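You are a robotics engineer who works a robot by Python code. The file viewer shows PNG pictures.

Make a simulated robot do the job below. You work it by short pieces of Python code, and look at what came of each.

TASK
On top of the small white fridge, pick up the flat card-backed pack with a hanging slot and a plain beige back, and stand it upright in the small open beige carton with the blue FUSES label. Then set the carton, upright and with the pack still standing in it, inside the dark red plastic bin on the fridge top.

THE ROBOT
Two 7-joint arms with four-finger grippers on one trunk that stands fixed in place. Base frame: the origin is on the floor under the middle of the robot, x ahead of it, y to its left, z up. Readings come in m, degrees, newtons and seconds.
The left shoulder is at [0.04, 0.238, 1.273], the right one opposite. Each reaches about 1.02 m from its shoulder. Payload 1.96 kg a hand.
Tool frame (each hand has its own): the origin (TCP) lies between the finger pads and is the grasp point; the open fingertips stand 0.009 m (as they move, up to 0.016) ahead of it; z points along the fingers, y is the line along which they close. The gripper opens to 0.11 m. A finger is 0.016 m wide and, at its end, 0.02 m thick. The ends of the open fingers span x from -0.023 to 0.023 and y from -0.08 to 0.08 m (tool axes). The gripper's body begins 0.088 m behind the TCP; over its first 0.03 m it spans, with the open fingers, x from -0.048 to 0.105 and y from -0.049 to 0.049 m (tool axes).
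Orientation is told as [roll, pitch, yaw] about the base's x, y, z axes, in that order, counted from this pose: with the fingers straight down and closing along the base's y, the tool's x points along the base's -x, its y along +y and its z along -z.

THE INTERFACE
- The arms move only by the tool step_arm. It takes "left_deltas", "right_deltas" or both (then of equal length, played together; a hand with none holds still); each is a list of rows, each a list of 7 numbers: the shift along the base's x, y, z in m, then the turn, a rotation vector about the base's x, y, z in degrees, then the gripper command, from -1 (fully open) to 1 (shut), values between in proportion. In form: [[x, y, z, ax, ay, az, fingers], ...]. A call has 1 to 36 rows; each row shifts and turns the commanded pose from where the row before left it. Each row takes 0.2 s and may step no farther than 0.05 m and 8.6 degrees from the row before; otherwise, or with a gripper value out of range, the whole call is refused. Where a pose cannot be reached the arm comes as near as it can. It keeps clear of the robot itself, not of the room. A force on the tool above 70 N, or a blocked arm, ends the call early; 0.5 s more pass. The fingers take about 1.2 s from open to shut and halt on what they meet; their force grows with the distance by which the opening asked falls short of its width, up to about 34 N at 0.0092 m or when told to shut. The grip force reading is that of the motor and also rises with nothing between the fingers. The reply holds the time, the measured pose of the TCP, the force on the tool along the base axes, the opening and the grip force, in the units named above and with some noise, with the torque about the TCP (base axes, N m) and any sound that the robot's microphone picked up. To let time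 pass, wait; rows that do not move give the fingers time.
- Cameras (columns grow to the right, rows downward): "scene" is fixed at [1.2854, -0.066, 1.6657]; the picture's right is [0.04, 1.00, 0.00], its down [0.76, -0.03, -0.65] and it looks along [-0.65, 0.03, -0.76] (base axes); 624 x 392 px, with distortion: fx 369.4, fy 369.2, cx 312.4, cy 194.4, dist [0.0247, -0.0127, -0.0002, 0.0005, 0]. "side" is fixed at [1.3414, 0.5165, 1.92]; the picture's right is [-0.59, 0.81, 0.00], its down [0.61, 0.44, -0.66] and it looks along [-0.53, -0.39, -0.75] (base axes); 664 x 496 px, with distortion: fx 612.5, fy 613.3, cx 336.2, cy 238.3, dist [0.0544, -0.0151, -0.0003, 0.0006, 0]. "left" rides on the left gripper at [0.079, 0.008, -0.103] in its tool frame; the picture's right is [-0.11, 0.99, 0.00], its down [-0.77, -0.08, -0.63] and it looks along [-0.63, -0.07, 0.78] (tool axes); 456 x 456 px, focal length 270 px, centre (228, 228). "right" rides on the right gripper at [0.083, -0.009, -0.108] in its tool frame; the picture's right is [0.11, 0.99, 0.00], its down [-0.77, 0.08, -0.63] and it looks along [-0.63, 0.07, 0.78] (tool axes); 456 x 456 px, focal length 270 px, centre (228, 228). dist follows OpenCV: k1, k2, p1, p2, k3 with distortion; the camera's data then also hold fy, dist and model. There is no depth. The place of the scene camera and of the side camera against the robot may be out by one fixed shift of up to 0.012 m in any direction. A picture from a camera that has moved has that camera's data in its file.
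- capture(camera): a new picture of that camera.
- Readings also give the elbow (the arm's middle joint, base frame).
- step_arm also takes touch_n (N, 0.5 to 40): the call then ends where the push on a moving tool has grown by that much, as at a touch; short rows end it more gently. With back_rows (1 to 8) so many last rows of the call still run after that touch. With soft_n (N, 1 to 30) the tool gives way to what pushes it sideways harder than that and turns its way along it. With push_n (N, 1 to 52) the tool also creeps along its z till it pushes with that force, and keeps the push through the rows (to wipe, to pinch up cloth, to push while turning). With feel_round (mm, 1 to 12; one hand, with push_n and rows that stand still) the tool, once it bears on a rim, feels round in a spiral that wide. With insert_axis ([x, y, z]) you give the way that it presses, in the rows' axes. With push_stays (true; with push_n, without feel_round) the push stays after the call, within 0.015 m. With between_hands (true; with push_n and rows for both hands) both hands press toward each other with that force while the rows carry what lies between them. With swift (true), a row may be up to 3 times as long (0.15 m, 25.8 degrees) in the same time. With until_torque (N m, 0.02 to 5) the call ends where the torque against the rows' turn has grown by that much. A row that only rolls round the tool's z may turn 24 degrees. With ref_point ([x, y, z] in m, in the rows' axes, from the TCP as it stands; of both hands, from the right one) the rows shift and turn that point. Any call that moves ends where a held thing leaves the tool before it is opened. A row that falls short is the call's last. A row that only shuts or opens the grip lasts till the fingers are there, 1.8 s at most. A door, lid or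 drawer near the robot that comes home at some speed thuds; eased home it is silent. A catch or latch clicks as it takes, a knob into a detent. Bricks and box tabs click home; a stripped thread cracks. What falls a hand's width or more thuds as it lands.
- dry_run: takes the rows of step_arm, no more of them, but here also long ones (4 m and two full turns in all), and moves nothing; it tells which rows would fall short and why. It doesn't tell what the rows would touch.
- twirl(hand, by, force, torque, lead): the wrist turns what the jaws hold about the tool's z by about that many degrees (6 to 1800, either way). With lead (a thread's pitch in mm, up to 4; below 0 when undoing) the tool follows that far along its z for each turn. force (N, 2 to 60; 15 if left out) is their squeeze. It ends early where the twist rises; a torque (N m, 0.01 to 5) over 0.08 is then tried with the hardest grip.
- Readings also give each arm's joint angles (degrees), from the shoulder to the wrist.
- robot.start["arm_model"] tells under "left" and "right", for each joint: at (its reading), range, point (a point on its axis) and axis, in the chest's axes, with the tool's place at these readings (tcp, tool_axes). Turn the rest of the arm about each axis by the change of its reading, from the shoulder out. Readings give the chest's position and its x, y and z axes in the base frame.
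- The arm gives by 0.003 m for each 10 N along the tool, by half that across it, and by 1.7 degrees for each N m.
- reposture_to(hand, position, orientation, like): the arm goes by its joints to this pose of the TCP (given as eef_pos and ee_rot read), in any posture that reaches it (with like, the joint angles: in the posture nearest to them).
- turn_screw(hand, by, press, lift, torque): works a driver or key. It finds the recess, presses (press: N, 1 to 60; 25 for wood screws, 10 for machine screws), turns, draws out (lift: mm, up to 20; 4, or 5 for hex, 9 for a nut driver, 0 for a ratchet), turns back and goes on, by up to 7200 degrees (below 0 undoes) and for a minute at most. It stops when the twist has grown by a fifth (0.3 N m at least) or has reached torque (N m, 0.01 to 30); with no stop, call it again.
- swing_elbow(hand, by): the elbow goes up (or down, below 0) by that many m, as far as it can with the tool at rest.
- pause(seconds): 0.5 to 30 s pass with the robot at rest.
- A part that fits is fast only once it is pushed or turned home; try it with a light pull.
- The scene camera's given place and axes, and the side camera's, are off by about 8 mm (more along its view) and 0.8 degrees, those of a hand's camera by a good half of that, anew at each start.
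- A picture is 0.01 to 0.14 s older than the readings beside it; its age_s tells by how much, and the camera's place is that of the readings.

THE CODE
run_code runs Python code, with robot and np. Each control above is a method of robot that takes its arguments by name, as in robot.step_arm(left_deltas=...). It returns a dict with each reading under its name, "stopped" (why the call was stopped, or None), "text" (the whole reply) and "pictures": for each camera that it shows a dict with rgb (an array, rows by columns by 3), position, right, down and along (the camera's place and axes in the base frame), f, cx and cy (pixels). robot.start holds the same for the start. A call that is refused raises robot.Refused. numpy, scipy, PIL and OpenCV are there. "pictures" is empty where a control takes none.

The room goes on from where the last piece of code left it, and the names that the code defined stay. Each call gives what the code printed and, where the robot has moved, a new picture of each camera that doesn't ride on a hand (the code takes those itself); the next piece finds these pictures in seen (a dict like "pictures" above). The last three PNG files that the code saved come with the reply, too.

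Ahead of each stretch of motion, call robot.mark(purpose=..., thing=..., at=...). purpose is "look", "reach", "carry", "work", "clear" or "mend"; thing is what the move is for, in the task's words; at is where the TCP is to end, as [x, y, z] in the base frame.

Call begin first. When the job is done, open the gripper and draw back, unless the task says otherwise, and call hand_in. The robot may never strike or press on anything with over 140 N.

Request:
begin()

```text
The code runs in /workdir/runs/start0.
time_s: 0.0
left_eef_pos: [0.4179, 0.1581, 1.2347]
left_ee_rot: [-0.1, 0.0, -4.1]
left_force: [0.4, 0.7, -0.4]
left_torque: [-0.03, -0.01, -0.03]
left_width: 0.11
left_finger_force: 0.0
left_joint angles: [100.9, 37.9, -69.9, 125.2, -116.9, 134.8, -142.3]
left_elbow: [0.3999, 0.4854, 1.3543]
right_eef_pos: [0.4504, -0.2754, 1.2229]
right_ee_rot: [-0.1, 0.0, -4.4]
right_force: [-0.5, -0.6, 0.5]
right_torque: [0.01, -0.01, 0.0]
right_width: 0.1101
right_finger_force: 0.0
right_joint angles: [110.1, 54.5, -85.5, 121.8, -113.4, 126.3, -150.6]
right_elbow: [0.3045, -0.5768, 1.3715]
chest position: [-0.0005, 0.001, 1.2729]
chest axes: [[1.0, 0.0, 0.0], [0.0, 1.0, 0.0], [0.0, 0.0, 1.0]]
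at 0 s; pictures: scene, side
```

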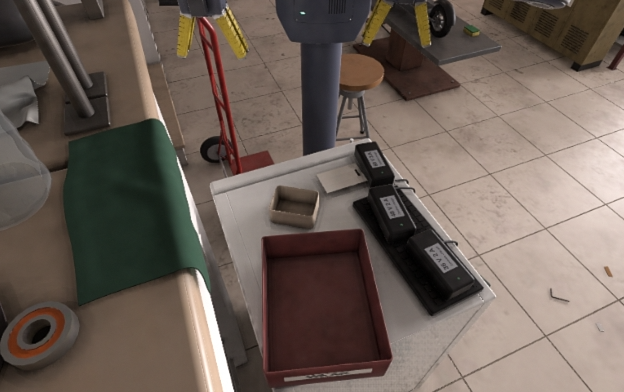

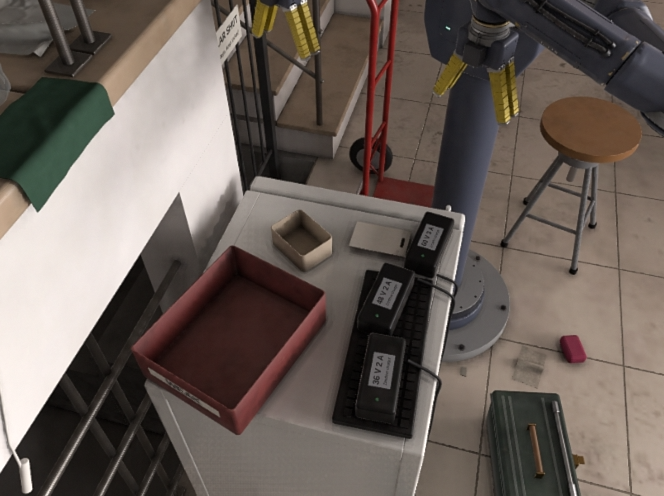

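```python
from PIL import Image
import cv2
print(robot.start.keys())
P={}
for c in ['scene','side','left','right']:
    r=robot.capture(camera=c)
    P[c]=r['pictures'][c]
    print(c,{k:v for k,v in P[c].items() if k!='rgb'})
def crop(p,box,s,name):
    im=Image.fromarray(p['rgb']).crop(box)
    im=im.resize((im.width*s,im.height*s),Image.BICUBIC); im.save(name)
crop(P['scene'],(250,130,430,250),6,'a.png')
crop(P['side'],(255,185,465,295),5,'b.png')
im=Image.fromarray(np.hstack([P['left']['rgb'],P['right']['rgb']])); im.resize((1824,912),Image.BICUBIC).save('c.png')
print(robot.start['arm_model'])
```

```text
dict_keys(['stopped', 'text', 'time_s', 'left_eef_pos', 'left_ee_rot', 'left_force', 'left_torque', 'left_width', 'left_finger_force', 'left_joint angles', 'left_elbow', 'right_eef_pos', 'right_ee_rot', 'right_force', 'right_torque', 'right_width', 'right_finger_force', 'right_joint angles', 'right_elbow', 'chest position', 'chest axes', 'pictures', 'arm_model'])
scene {'position': array([ 1.2854, -0.066 ,  1.6657]), 'right': array([0.0393, 0.9992, 0.    ]), 'down': array([ 0.7558, -0.0297, -0.6541]), 'along': array([-0.6536,  0.0257, -0.7564]), 'f': 369.4, 'cx': 312.4, 'cy': 194.4, 'fy': 369.2, 'dist': array([ 0.0247, -0.0127, -0.0002,  0.0005,  0.    ]), 'model': 'radial', 'age_s': 0.039}
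side {'position': array([1.3414, 0.5165, 1.92  ]), 'right': array([-0.5898,  0.8076,  0.    ]), 'down': array([ 0.6052,  0.442 , -0.6621]), 'along': array([-0.5347, -0.3905, -0.7494]), 'f': 612.5, 'cx': 336.2, 'cy': 238.3, 'fy': 613.3, 'dist': array([ 0.0544, -0.0151, -0.0003,  0.0006,  0.    ]), 'model': 'radial', 'age_s': 0.047}
left {'position': array([0.3392, 0.1727, 1.3361]), 'right': array([ 0.1792,  0.9838, -0.0022]), 'down': array([ 0.765, -0.138,  0.629]), 'along': array([ 0.6186, -0.1143, -0.7774]), 'f': 269.6, 'cx': 228.0, 'cy': 228.0, 'age_s': 0.028}
right {'position': array([ 0.3672, -0.2786,  1.3317]), 'right': array([-3.270e-02,  9.995e-01, -1.000e-04]), 'down': array([0.7758, 0.0255, 0.6305]), 'along': array([ 0.6301,  0.0206, -0.7763]), 'f': 269.6, 'cx': 228.0, 'cy': 228.0, 'age_s': 0.048}
{'left': {'at': [100.9, 37.93, -69.87, 125.17, -116.92, 134.82, -142.26], 'range': [[-66.0, 170.0], [-23.0, 147.0], [-147.0, 147.0], [2.0, 144.0], [-164.0, 164.0], [-164.0, 164.0], [-172.0, 172.0]], 'point': [[0.04, 0.1611, 0.0], [0.04, 0.2383, 0.0], [0.1428, 0.3199, 0.0198], [0.3993, 0.4858, 0.0808], [0.4259, 0.3829, 0.1241], [0.4175, 0.1588, 0.1894], [0.4174, 0.1587, 0.1344]], 'axis': [[0.0, -1.0, 0.0], [-0.1891, 0.0, 0.982], [-0.7745, -0.6147, -0.1491], [0.3853, -0.2715, -0.882], [0.036, 0.9594, -0.2796], [0.5789, 0.645, 0.4989], [0.0009, 0.0012, 1.0]], 'slides': [False, False, False, False, False, False, False], 'tcp': [0.4173, 0.1585, -0.0385], 'tool_axes': [[-0.9973, 0.0729, 0.0008], [0.0729, 0.9973, -0.0013], [-0.0009, -0.0012, -1.0]]}, 'right': {'at': [110.12, 54.53, -85.54, 121.77, -113.41, 126.31, -150.58], 'range': [[-66.0, 170.0], [-23.0, 147.0], [-147.0, 147.0], [2.0, 144.0], [-164.0, 164.0], [-164.0, 164.0], [-172.0, 172.0]], 'point': [[0.04, -0.1611, 0.0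], [0.04, -0.2383, 0.0], [0.1123, -0.3464, 0.0265], [0.3055, -0.5796, 0.1], [0.3708, -0.4912, 0.1331], [0.4499, -0.2762, 0.1785], [0.4499, -0.2761, 0.1235]], 'axis': [[0.0, -1.0, 0.0], [0.344, 0.0, -0.939], [0.5449, -0.8144, 0.1996], [-0.4024, -0.0451, 0.9143], [0.3386, 0.9206, 0.1945], [-0.3681, 0.7842, -0.4995], [-0.0002, 0.0007, -1.0]], 'slides': [False, False, False, False, False, False, False], 'tcp': [0.4498, -0.276, -0.0493], 'tool_axes': [[-0.9972, 0.0744, 0.0003], [0.0744, 0.9972, 0.0007], [-0.0002, 0.0007, -1.0]]}}
at 0 s; pictures: a.png, b.png, c.png
```

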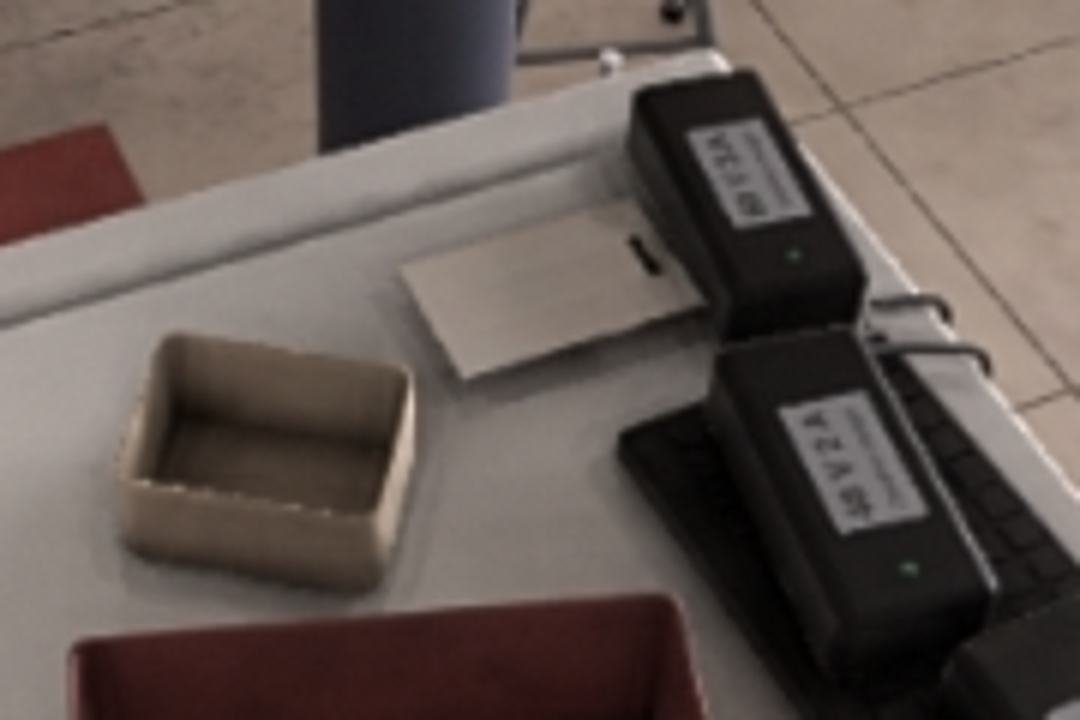

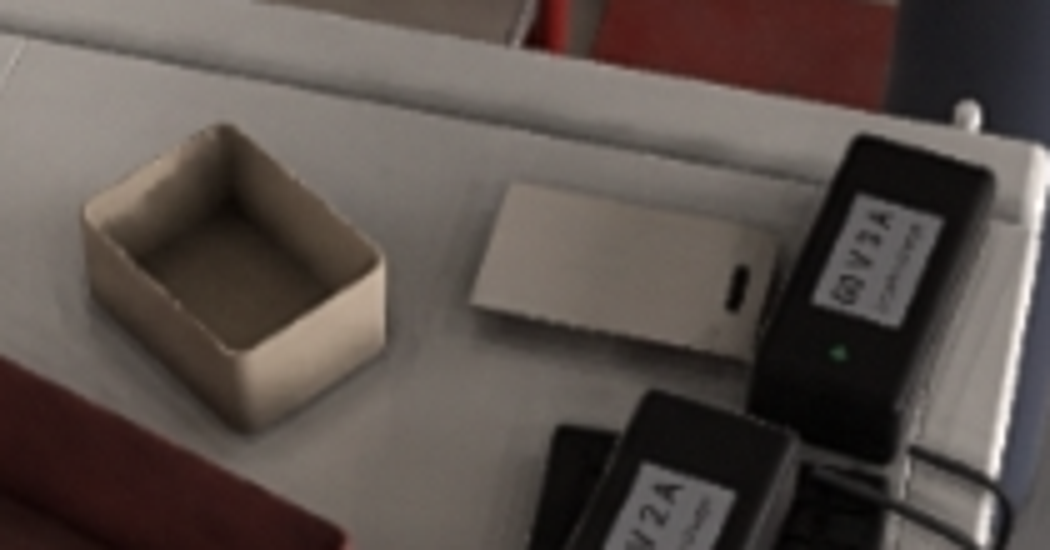

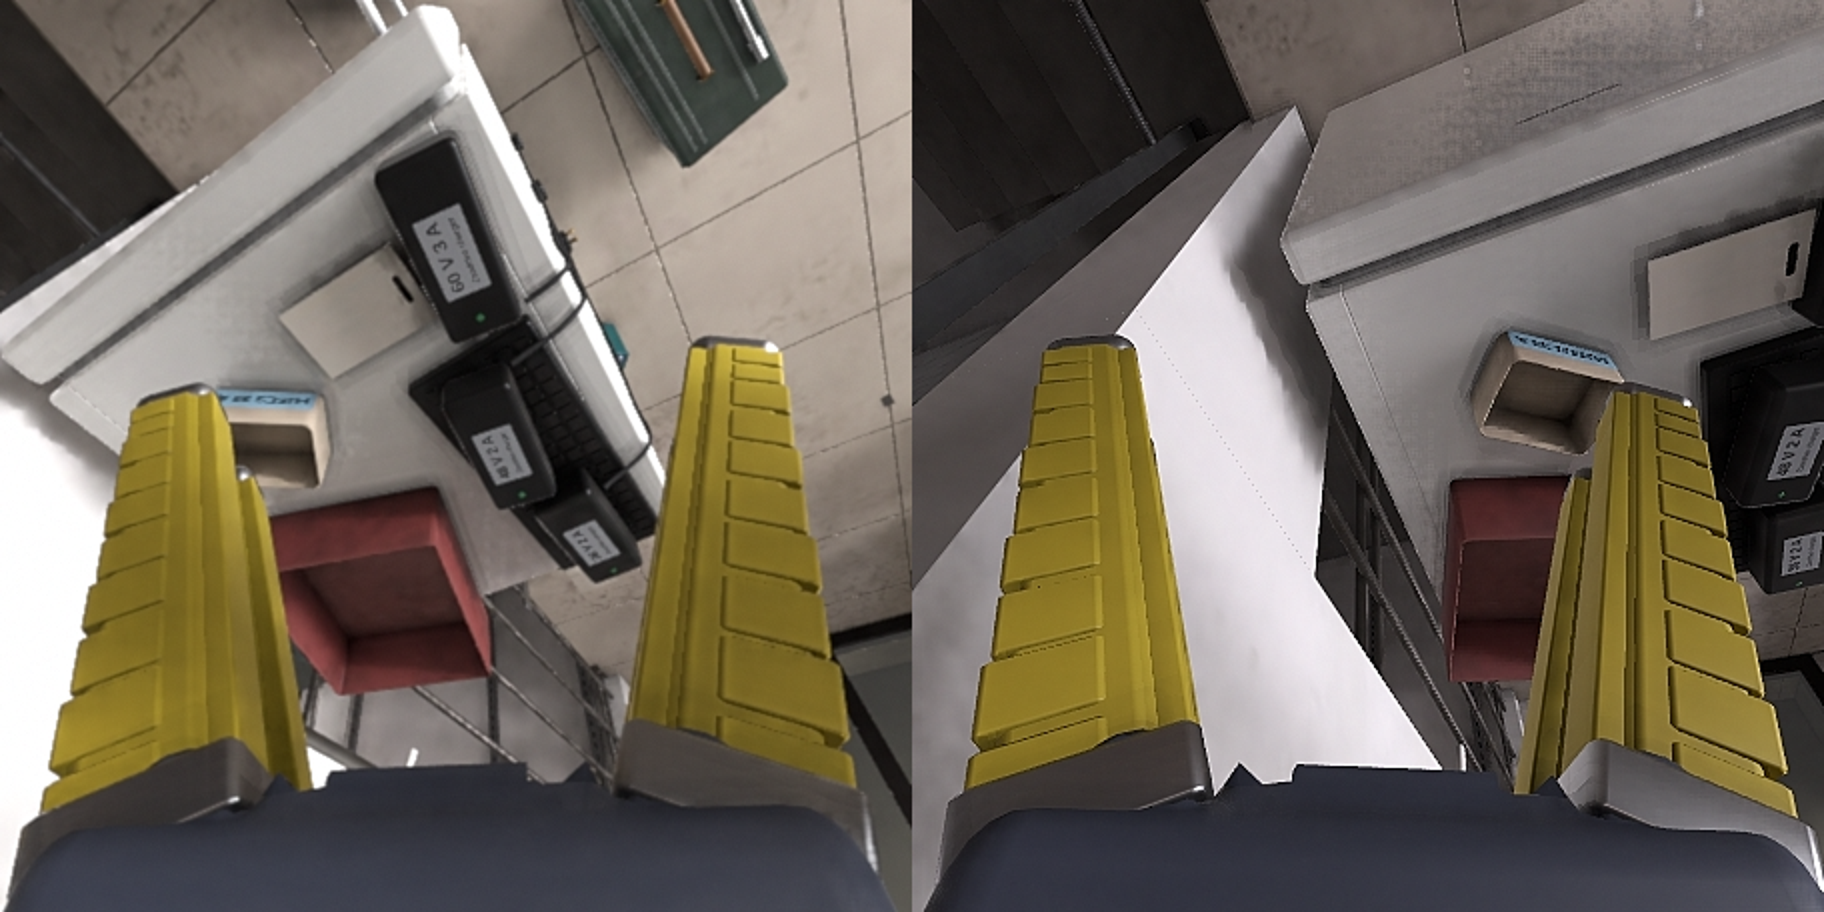

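```python
def cap(c,n=6):
    ps=[robot.capture(camera=c)['pictures'][c] for i in range(n)]
    p=dict(ps[-1]); p['rgb']=np.clip(np.mean([q['rgb'].astype(float) for q in ps],0)+.5,0,255).astype(np.uint8)
    for k in ['position','right','down','along']: p[k]=np.mean([q[k] for q in ps],0)
    return p
P={c:cap(c) for c in ['scene','side','left','right']}
from PIL import ImageDraw
def crop(p,box,s,name=None,gam=1.0,grid=10,pts=None,lines=None):
    a=p['rgb'].astype(float)/255
    a=(a**gam*255).astype(np.uint8)
    im=Image.fromarray(a).crop(box)
    im=im.resize((im.width*s,im.height*s),Image.BICUBIC)
    d=ImageDraw.Draw(im)
    tf=lambda u,v:((u-box[0]+.5)*s,(v-box[1]+.5)*s)
    if grid:
        for u in range((box[0]//grid+1)*grid,box[2],grid):
            x=tf(u,0)[0]; d.line([x,0,x,8],fill=(0,255,255)); d.text((x+2,8),str(u),fill=(0,255,255))
        for v in range((box[1]//grid+1)*grid,box[3],grid):
            y=tf(0,v)[1]; d.line([0,y,8,y],fill=(0,255,255)); d.text((10,y-5),str(v),fill=(0,255,255))
    if pts is not None:
        for u,v in pts:
            x,y=tf(u,v); d.ellipse([x-3,y-3,x+3,y+3],outline=(0,255,0))
    if lines is not None:
        for L in lines:
            d.line([tf(*q) for q in L],fill=(0,255,0))
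    if name: im.save(name)
    return im
crop(P['left'],(90,100,250,260),7,'a.png',0.8)
crop(P['right'],(270,85,456,245),7,'b.png',0.8)
crop(P['side'],(335,205,435,275),12,'c.png',0.7)
```

```text
at 0 s; pictures: a.png, b.png, c.png
```

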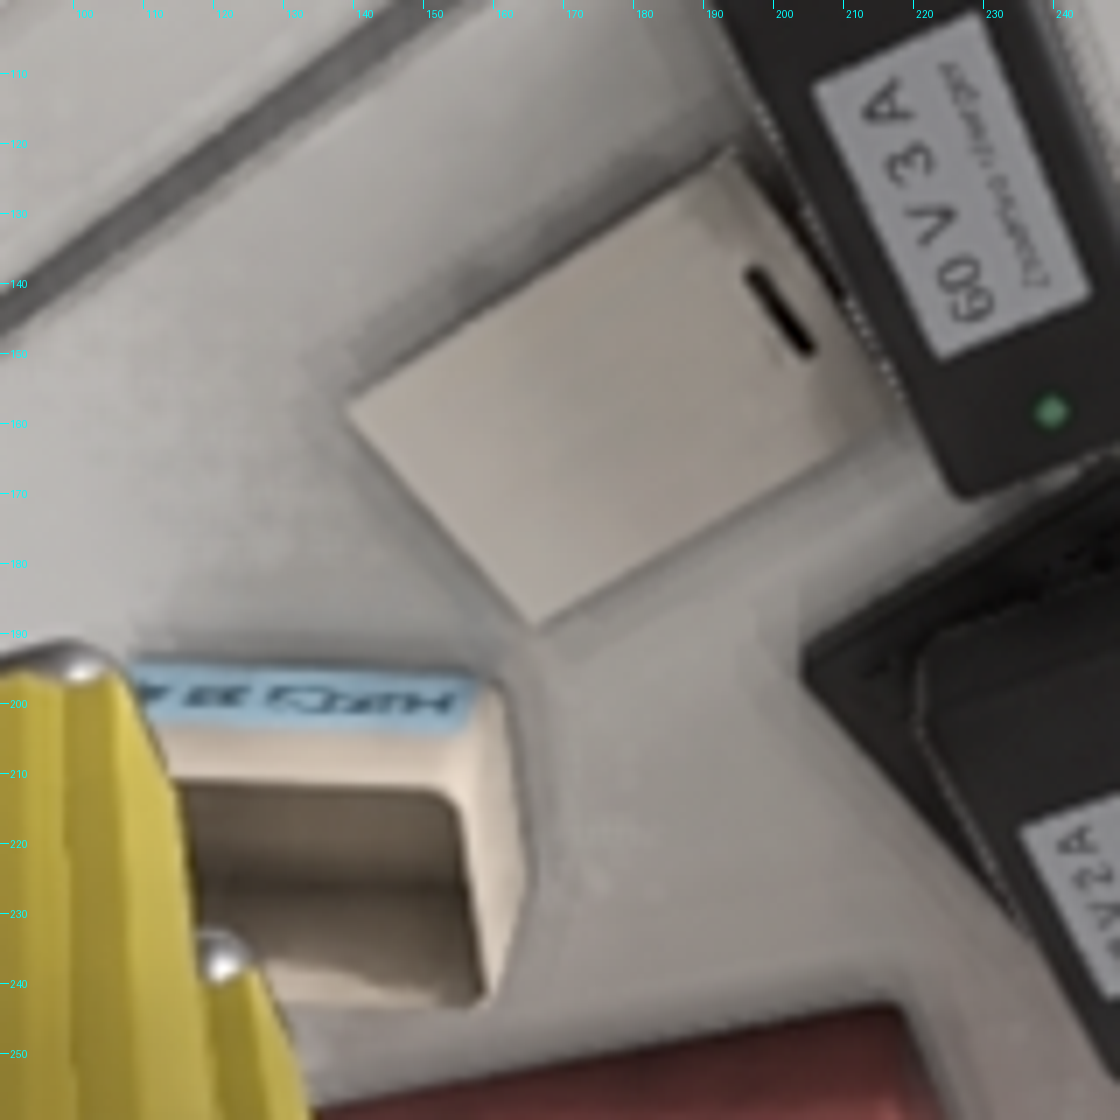

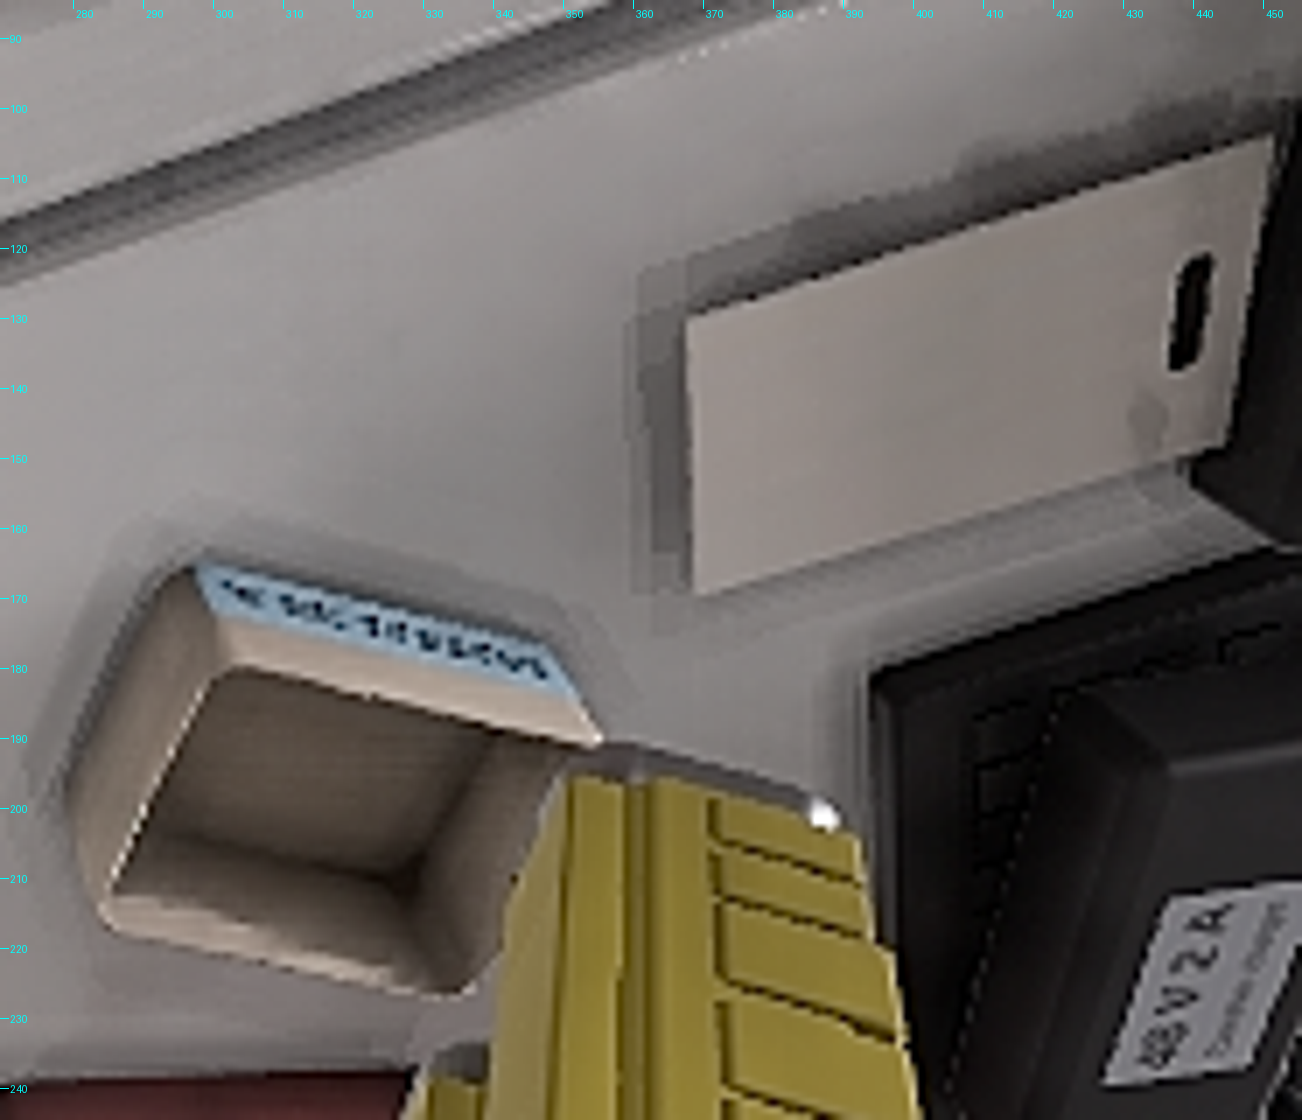

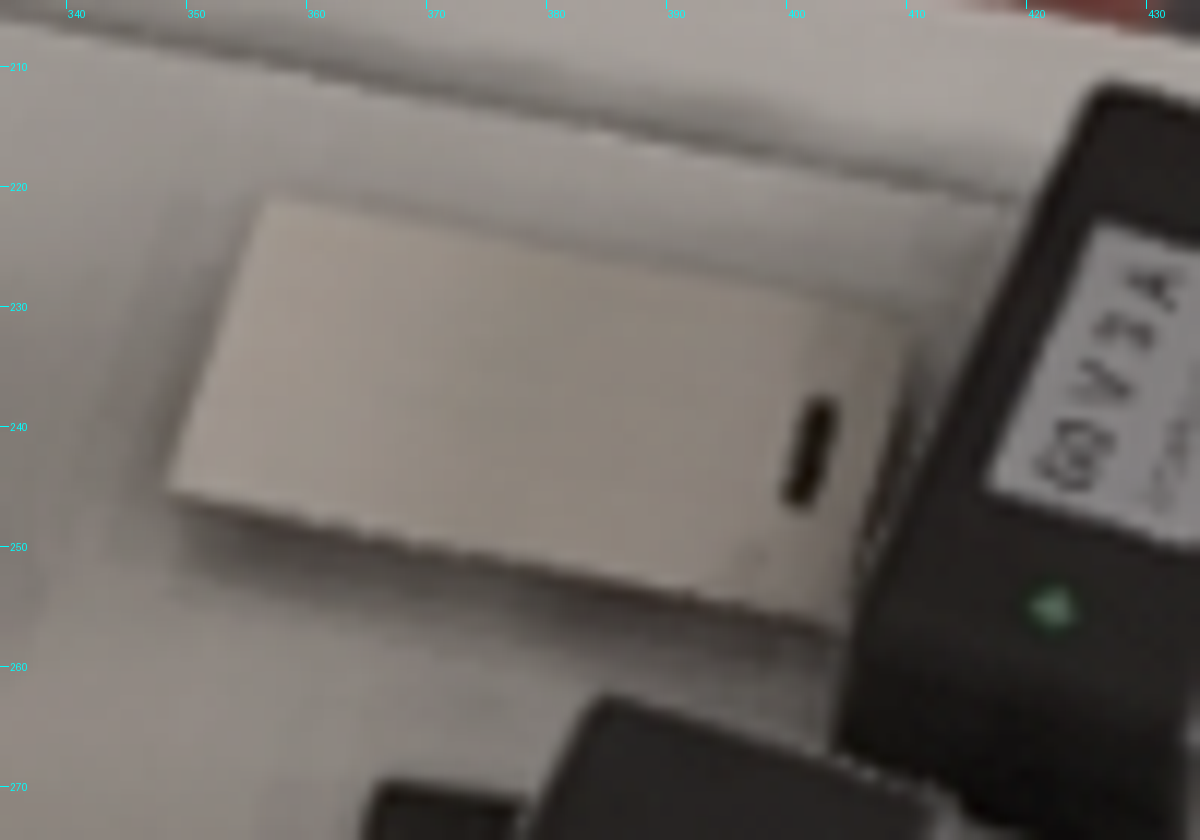

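```python
crop(P['scene'],(260,135,410,245),8,'a.png',0.7)
crop(P['side'],(262,200,342,280),12,'b.png',0.7)
crop(P['side'],(120,160,480,450),4,'c.png',0.7,grid=20)
```

```text
at 0 s; pictures: a.png, b.png, c.png
```

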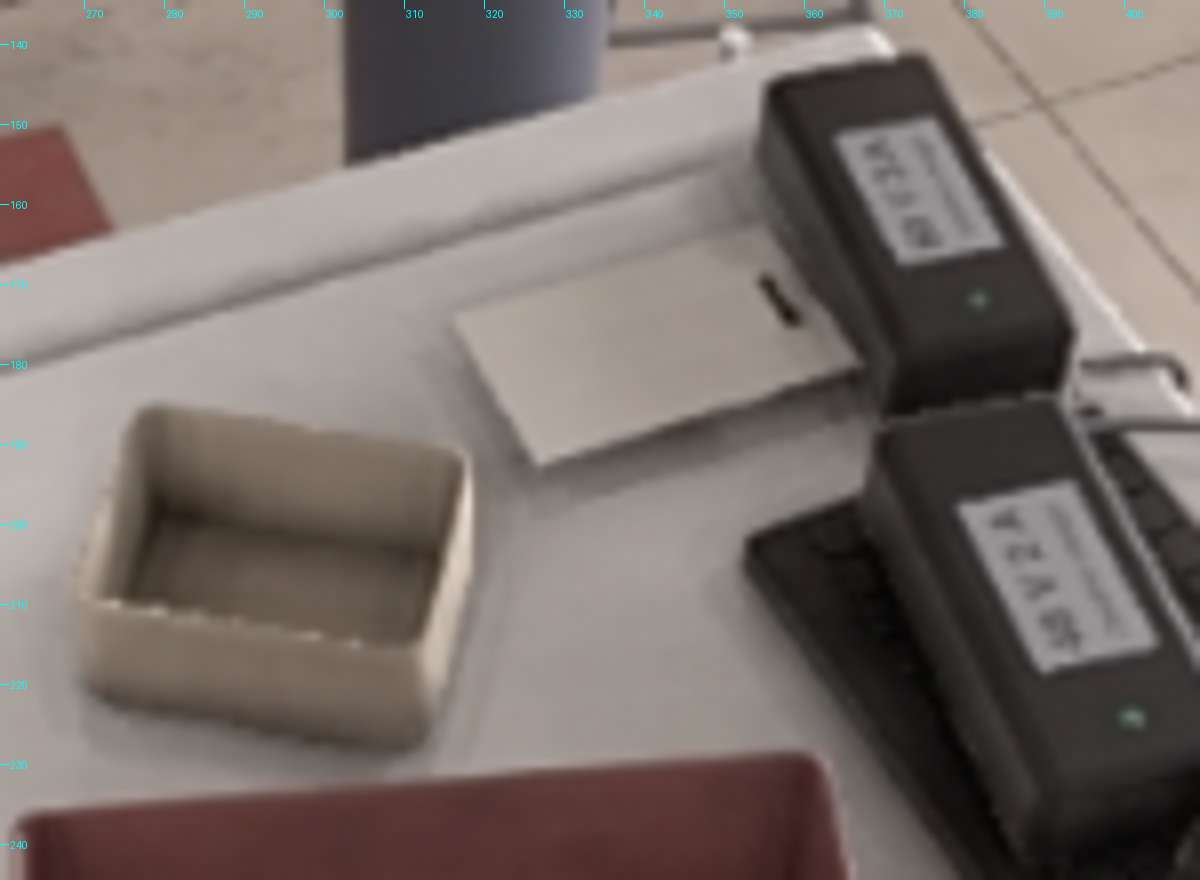

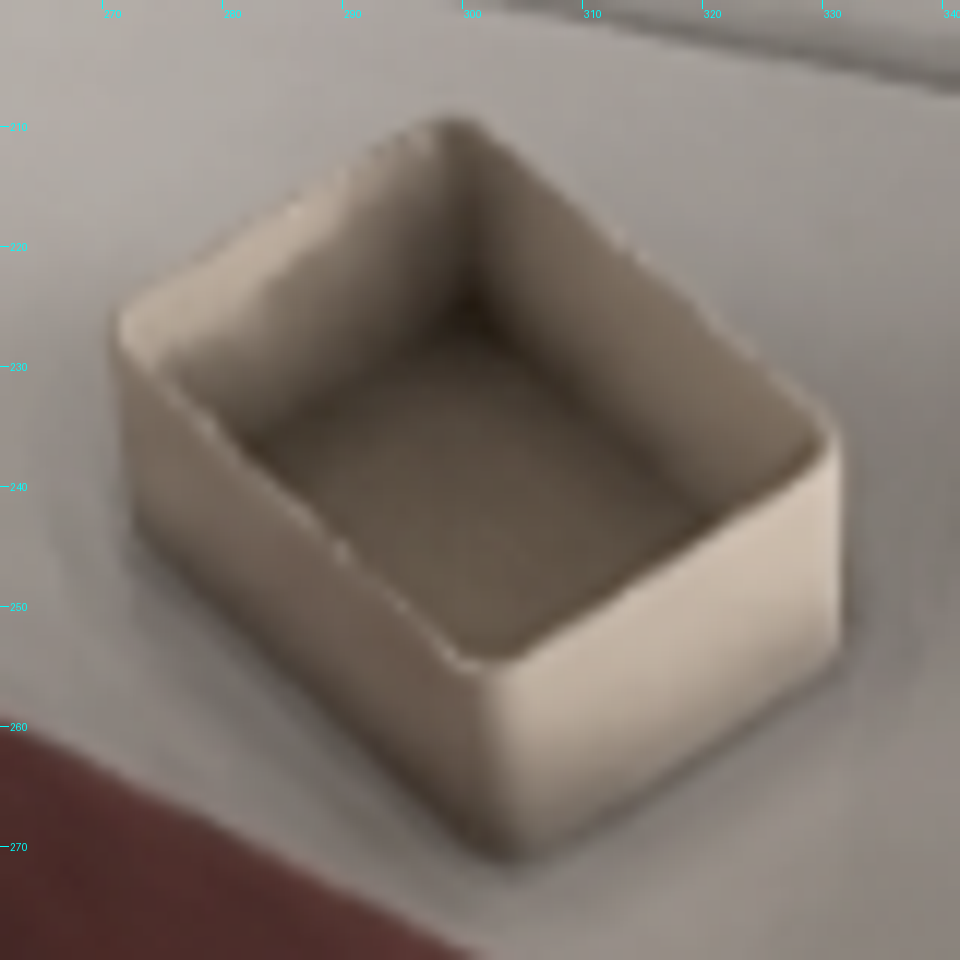

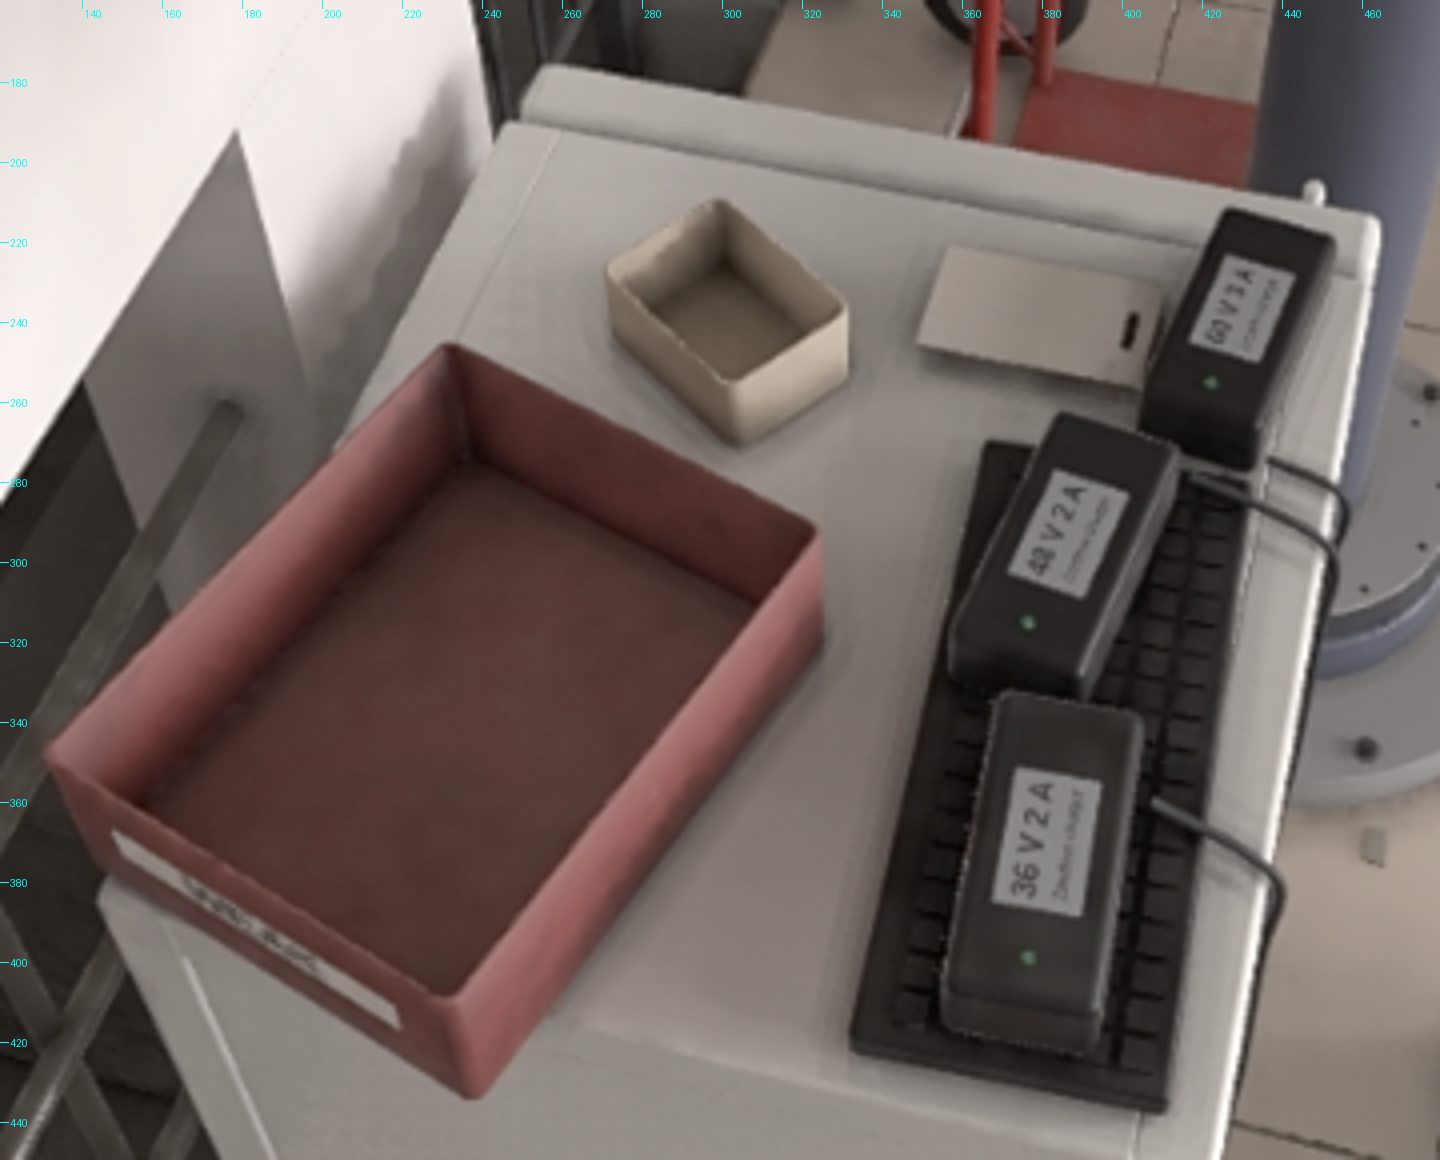

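```python
crop(P['scene'],(195,125,510,392),4,'a.png',0.7,grid=20)
crop(P['left'],(0,0,350,360),3,'b.png',0.8,grid=20)
crop(P['right'],(170,30,456,360),4,'c.png',0.7,grid=20)
```

```text
at 0 s; pictures: a.png, b.png, c.png
```

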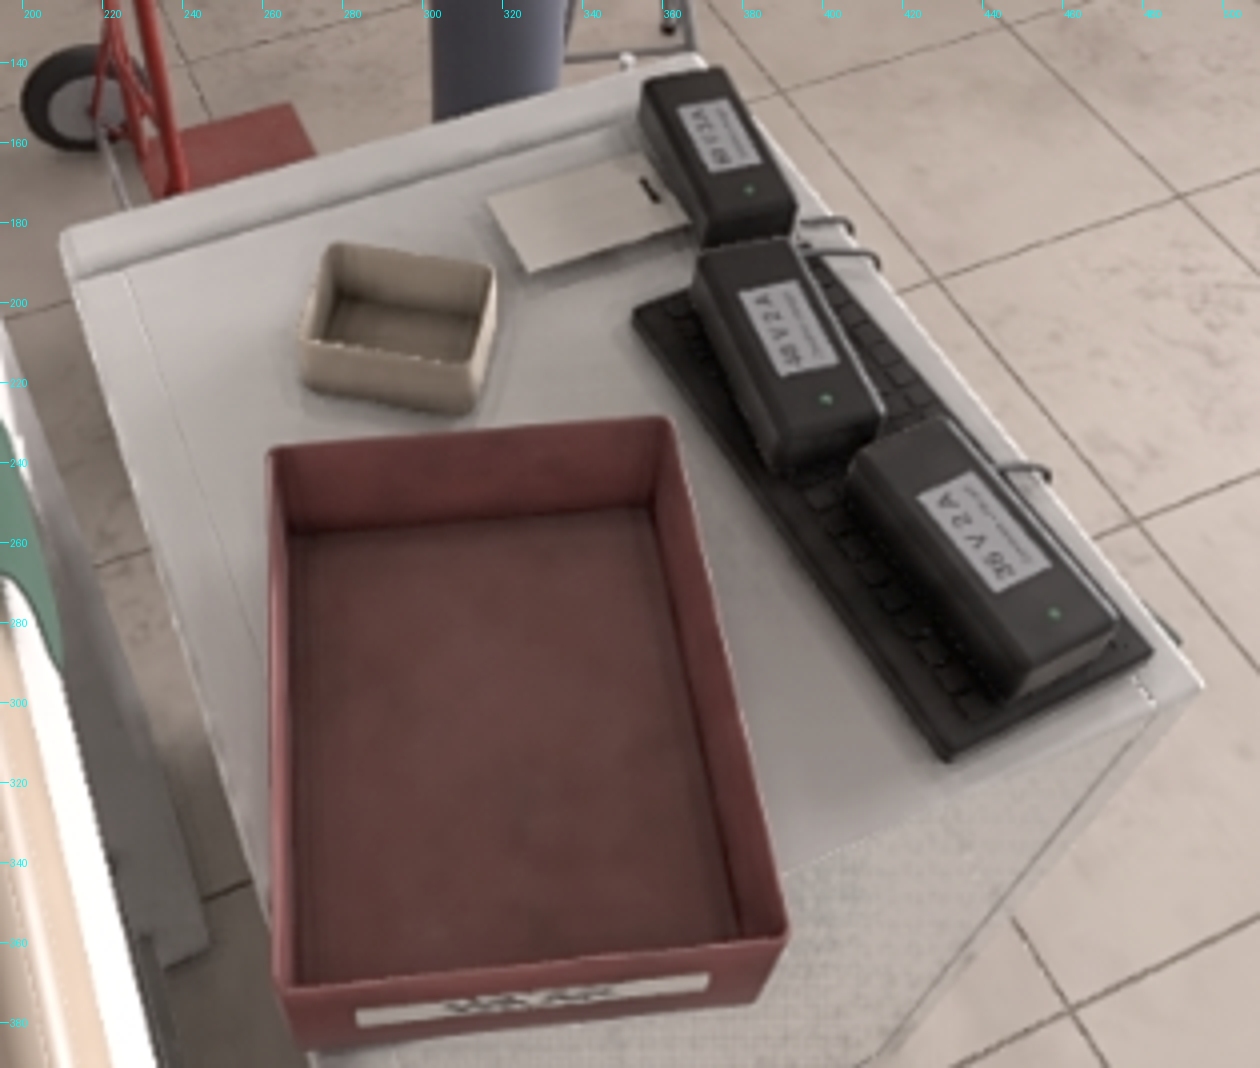

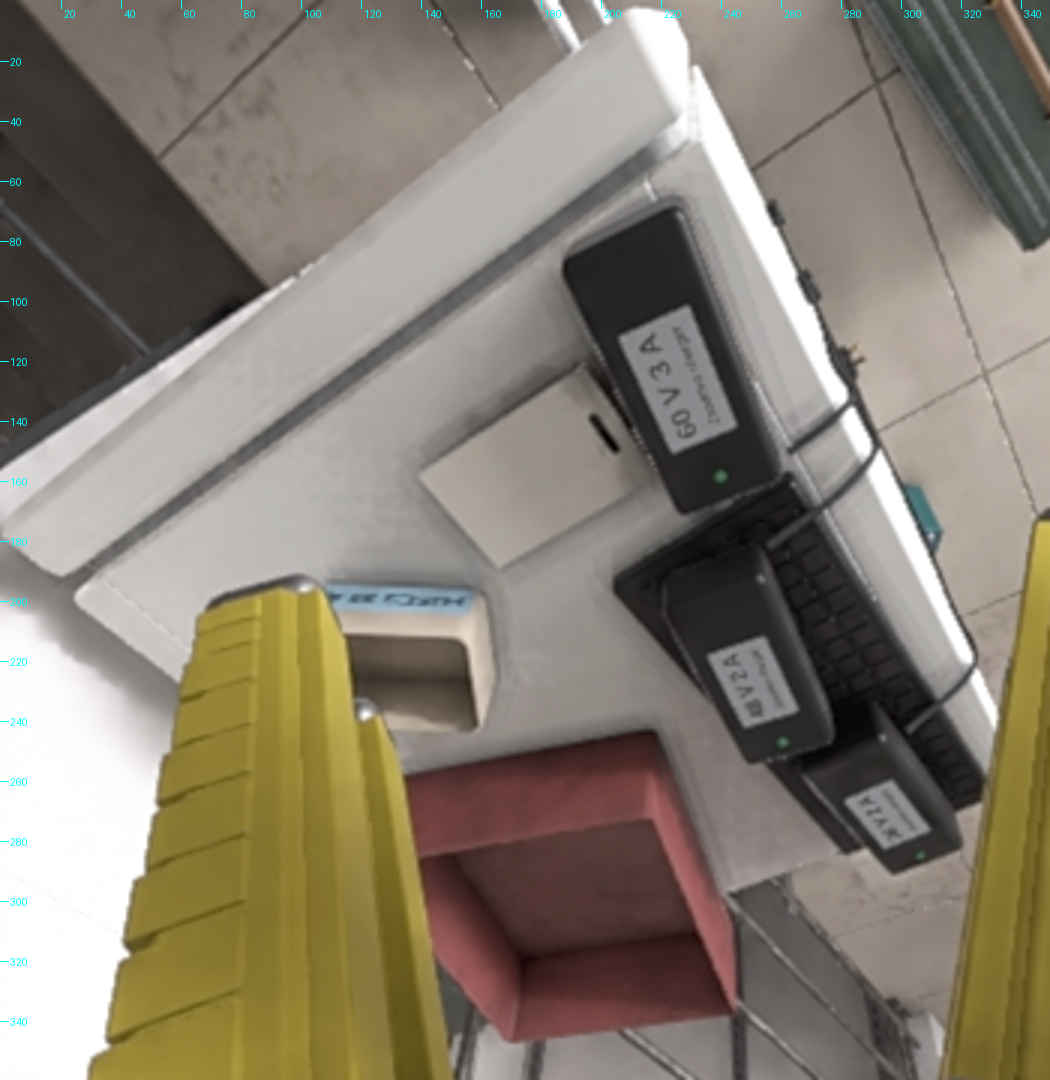

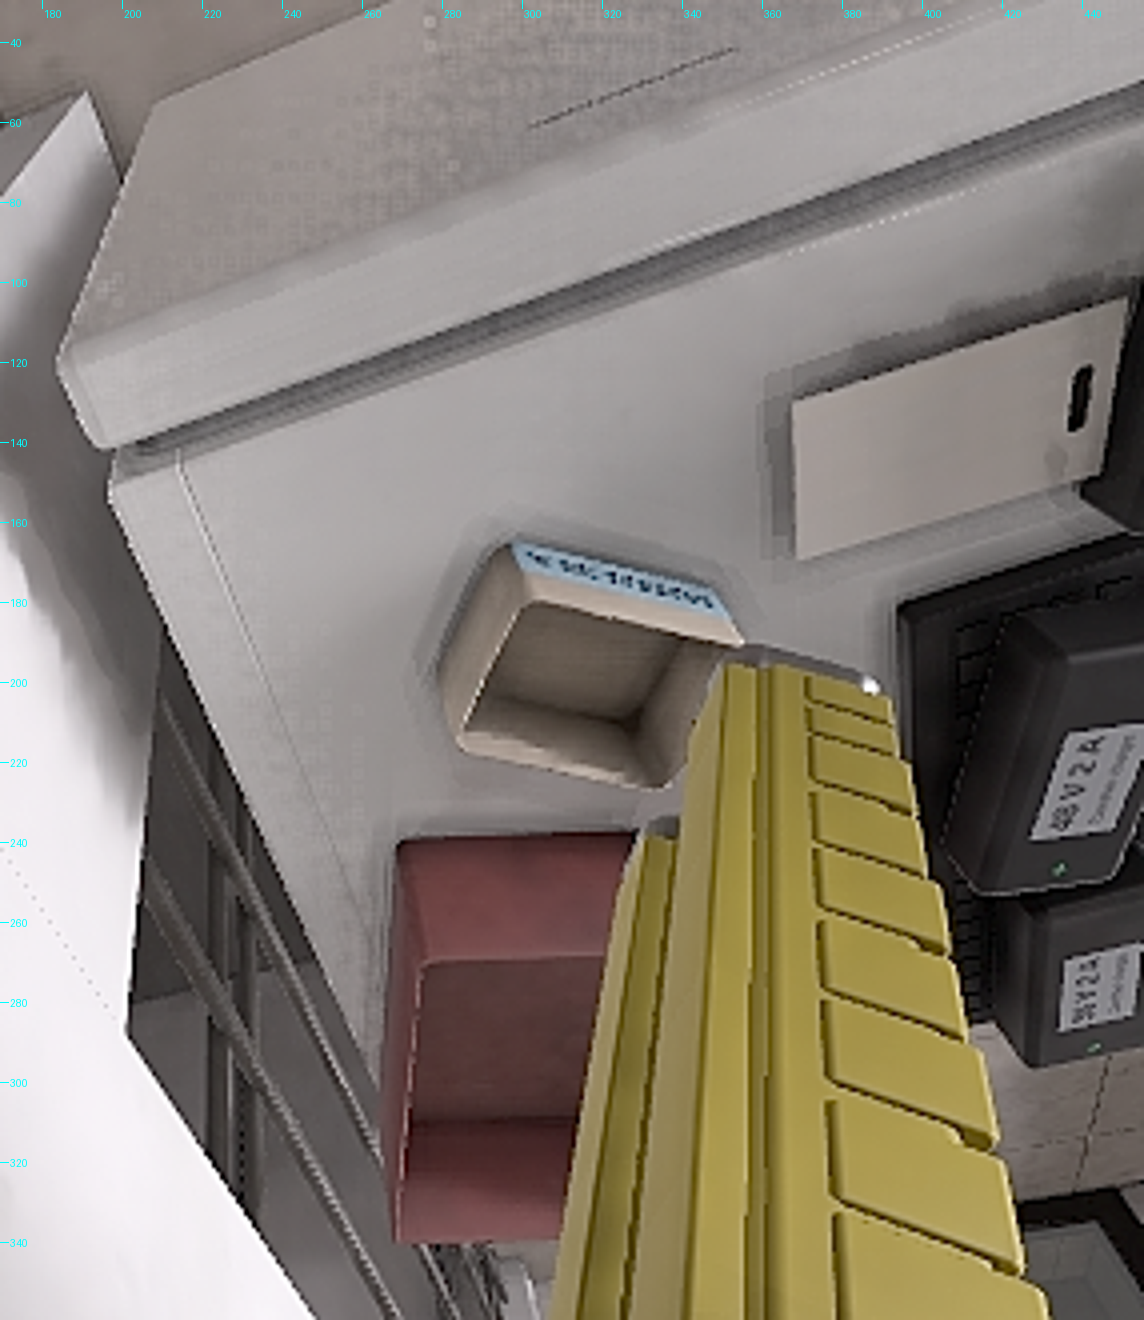

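```python
from scipy.optimize import least_squares
from scipy.spatial.transform import Rotation as Rot
np.set_printoptions(precision=4,suppress=True,linewidth=160)
def camR(p):
    M=np.array([p['right'],p['down'],p['along']]).T
    U,_,V=np.linalg.svd(M); return U@V
def proj(p,X,corr=None):
    # continuous pixel coords; corr in camera frame (dt, drot)
    R=camR(p); t=np.array(p['position'])
    if corr is not None:
        t=t+R@corr[:3]; R=R@Rot.from_rotvec(corr[3:6]).as_matrix()
    Y=(np.atleast_2d(X)-t)@R
    x=Y[:,0]/Y[:,2]; y=Y[:,1]/Y[:,2]
    if 'dist' in p:
        k1,k2,p1,p2,k3=p['dist']; r2=x*x+y*y; f=1+k1*r2+k2*r2**2+k3*r2**3
        x,y=x*f+2*p1*x*y+p2*(r2+2*x*x), y*f+p1*(r2+2*y*y)+2*p2*x*y
    return np.c_[p['f']*x+p['cx'],p.get('fy',p['f'])*y+p['cy']]
def backp(p,uv,z,corr=None):
    return np.r_[least_squares(lambda q:proj(p,[q[0],q[1],z],corr)[0]-uv,[.55,0]).x,z]
views={k:(k,v) for k,v in P.items()}
obs=[]
def add(view,box,s,d,sig=0.5):
    for k,v in d.items():
        obs.append((view,k,np.array([box[0]+v[0]/s,box[1]+v[1]/s]),v[2] if len(v)>2 else sig))
add('left',(90,100),7,dict(A=(345,407),B=(537,627),D=(727,150),C=(890,415,2),slot=(780,311),led60=(1051,411),l60a=(812,87),l60b=(942,361),l60c=(1091,295),l60d=(978,10),cNP=(456,790,1),cFP=(490,1010,1)))
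add('right',(270,85),7,dict(A=(686,319),B=(696,596),D=(1273,135),C=(1224,445),slot=(1190,312),l48a=(1165,897),l48b=(1101,1085),cNM=(222,660,1),cFM=(98,922,1),cFP=(465,1003,1),cNP=(610,747,2)))
add('side',(335,205),12,dict(A=(268,197),B=(165,490),D=(915,322,1.5),C=(845,632,1),slot=(810,452),led60=(1053,608),l60a=(1097,220),l60b=(984,488)))
add('scene',(260,135),8,dict(A=(452,316),B=(537,467),C=(865,366),D=(755,225,1),slot=(779,301),led60=(979,299),led48=(1132,717),l60a=(835,135),l60b=(900,265),l60c=(1003,246),l60d=(937,118),l48a=(958,503),l48b=(1042,673),l48c=(1160,648),l48d=(1074,480),cNM=(137,402,1),cNP=(474,452,1),cFP=(420,650,1),cFM=(78,598,1)))
add('side',(262,200),12,dict(cNM=(452,103,1),cNP=(852,430,1),cFP=(485,683,1),cFM=(98,320,1)))
add('side',(120,160),4,dict(led48=(1028,622),led36=(1028,957),l48a=(1055,469),l48b=(1008,574),l48c=(1083,598),l48d=(1130,492),l36a=(1015,768),l36b=(992,905),l36c=(1081,916),l36d=(1102,779),l60c=(1255,361),l60d=(1295,274),bNM=(447,340,1),bNP=(824,528,1),bFP=(453,1002,1),bFM=(43,755,1),kb=(986,440,1)))
add('scene',(195,125),4,dict(led36=(1054,614),bNM=(268,450,1),bNP=(670,416,1),bFP=(789,935,1),bFM=(278,992,1),l36a=(918,497),l36b=(996,592),l36c=(1052,567),l36d=(971,472),kb=(633,311,1)))
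add('left',(0,0),3,dict(led48=(783,742),led36=(921,856),l48a=(707,653),l48b=(751,728),l48c=(798,708),l48d=(762,636),l36a=(845,800),l36b=(889,850),l36c=(931,830),l36d=(887,782),bNP=(655,818,1),bFP=(738,1011,1),bFM=(511,1042,1),kb=(614,585,1.5)),0.7)
add('right',(170,30),4,dict(led48=(1060,869),led36=(1095,1047),bNM=(422,963,1),bFM=(396,1243,1),l36a=(1066,955),l36b=(1059,1031),kb=(898,608,1.5)))
cams=['scene','side','left','right']
def BA(extra=None,verbose=True):
    names=sorted({o[1] for o in obs})
    def unpack(x): return {c:x[6*i:6*i+6] for i,c in enumerate(cams)},{n:x[24+3*i:27+3*i] for i,n in enumerate(names)}
    def res(x):
        C,X=unpack(x); r=[]
        for v,n,uv,s in obs:
            c,p=views[v]; r+=list((proj(p,X[n],C[c])[0]-uv)/s)
        for c in cams:
            k=1 if c in('scene','side') else .5
            r+=list(C[c][:3]/(np.array([.007,.007,.010])*k if k==1 else np.array([.0028,.0028,.004])))+list(C[c][3:]/np.radians(.55*k))
        if extra: r+=list(extra(C,X))
        return np.array(r)
    x0=np.r_[np.zeros(24),np.tile([.6,0,.85],len(names))]
    s=least_squares(res,x0); s=least_squares(res,s.x,loss='soft_l1')
    C,X=unpack(s.x); sd=np.sqrt(np.diag(np.linalg.inv(s.jac.T@s.jac)))
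    if verbose:
        for c in cams: print(c,C[c][:3],np.degrees(C[c][3:]))
        for i,n in enumerate(names): print(n,X[n],sd[24+3*i:27+3*i])
        for v,n,uv,sg in obs:
            c,p=views[v]; e=proj(p,X[n],C[c])[0]-uv
            if np.abs(e).max()>1: print('res',v,n,e)
    return C,X
C,X=BA()
for a,b in ['AB','DC','AD','BC']: print(a,b,np.linalg.norm(X[a]-X[b]),np.degrees(np.arctan2(*(X[b]-X[a])[[1,0]])))
for a,b in [('cNM','cNP'),('cFM','cFP'),('cNM','cFM'),('cNP','cFP')]: print(a,b,np.linalg.norm(X[a]-X[b]),np.degrees(np.arctan2(*(X[b]-X[a])[[1,0]])))
```

```text
scene [0.0005 0.0045 0.0133] [-0.1036 -0.3547 -0.9271]
side [-0.0017  0.0019  0.002 ] [-0.0289 -0.2963 -0.0088]
left [ 0.0005  0.0007 -0.0036] [-0.2495 -0.0071 -0.042 ]
right [-0.0005 -0.0003  0.0003] [ 0.0154 -0.0906  0.1879]
A [ 0.5232 -0.0314  0.8628] [0.0032 0.0027 0.0047]
B [ 0.5974 -0.0026  0.8635] [0.0034 0.0027 0.0046]
C [0.551  0.1183 0.8634] [0.0034 0.003  0.0048]
D [0.476  0.0877 0.865 ] [0.0032 0.0028 0.0047]
bFM [ 1.0878 -0.1421  0.9405] [0.0052 0.0035 0.0049]
bFP [1.0668 0.0907 0.9382] [0.005  0.0035 0.0052]
bNM [ 0.7968 -0.165   0.9422] [0.0043 0.0032 0.0043]
bNP [0.7773 0.0696 0.9421] [0.004  0.0031 0.0046]
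cFM [ 0.6834 -0.1584  0.9023] [0.0039 0.0031 0.0047]
cFP [ 0.7084 -0.0468  0.9025] [0.0038 0.0029 0.0046]
cNM [ 0.5993 -0.1408  0.9026] [0.0036 0.003  0.0047]
cNP [ 0.6233 -0.0282  0.9026] [0.0036 0.003  0.0048]
kb [0.627  0.0668 0.8557] [0.0039 0.0033 0.0053]
l36a [0.8164 0.2123 0.9111] [0.004  0.0032 0.0044]
l36b [0.8813 0.2424 0.912 ] [0.0043 0.0034 0.0045]
l36c [0.8635 0.2779 0.9122] [0.0042 0.0035 0.0045]
l36d [0.8    0.2474 0.9134] [0.0041 0.0034 0.0045]
l48a [0.6586 0.1296 0.9123] [0.0035 0.0029 0.0043]
l48b [0.7279 0.147  0.912 ] [0.0037 0.003  0.0043]
l48c [0.7173 0.185  0.9111] [0.0037 0.0031 0.0044]
l48d [0.6492 0.1689 0.9133] [0.0035 0.003  0.0044]
l60a [0.4578 0.1149 0.8915] [0.0032 0.0028 0.0047]
l60b [0.5272 0.1317 0.8909] [0.0033 0.0029 0.0046]
l60c [0.5172 0.1698 0.891 ] [0.0033 0.003  0.0046]
l60d [0.4485 0.1547 0.8913] [0.0032 0.0029 0.0048]
led36 [0.894  0.2701 0.9134] [0.0043 0.0035 0.0045]
led48 [0.7461 0.1714 0.9133] [0.0037 0.003  0.0043]
led60 [0.5449 0.1568 0.8914] [0.0033 0.0029 0.0045]
slot [0.5176 0.0907 0.8642] [0.0032 0.0028 0.0047]
res left C [ 2.935  -0.6846]
res right cNP [2.1714 0.7346]
res side D [-0.1727 -1.0221]
res left l48b [-1.4042 -0.221 ]
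res left l36d [ 1.6185 -0.3158]
res left bFM [-0.5956  1.171 ]
res left kb [-1.3714 -0.6197]
res right kb [2.3228 0.7855]
A B 0.07961427528493421 21.2169226395927
D C 0.08100180584151273 22.174324379138007
A D 0.12814226480237195 111.61448383208358
B C 0.1294747643662604 111.00608578484449
cNM cNP 0.1151305058384316 77.9603444577247
cFM cFP 0.11435194895820736 77.36345636145609
cNM cFM 0.08592614453322711 -11.83817544252136
cNP cFP 0.08711786964818903 -12.357101455941338
at 0 s; pictures: none, as the robot has not moved
```

```python
crop(P['scene'],(0,0,312,392),3,'a.png',0.8,grid=20)
crop(P['side'],(0,0,340,330),3,'b.png',0.8,grid=20)
i1=crop(P['scene'],(165,0,265,70),6,None,0.7); i2=crop(P['scene'],(350,0,450,70),6,None,0.7)
i3=crop(P['side'],(235,0,335,140),6,None,0.7); i4=crop(P['side'],(425,0,525,140),6,None,0.7)
im=Image.new('RGB',(1200,1260)); im.paste(i1,(0,0)); im.paste(i2,(600,0)); im.paste(i3,(0,420)); im.paste(i4,(600,420)); im.save('c.png')
```

```text
at 0 s; pictures: a.png, b.png, c.png
```

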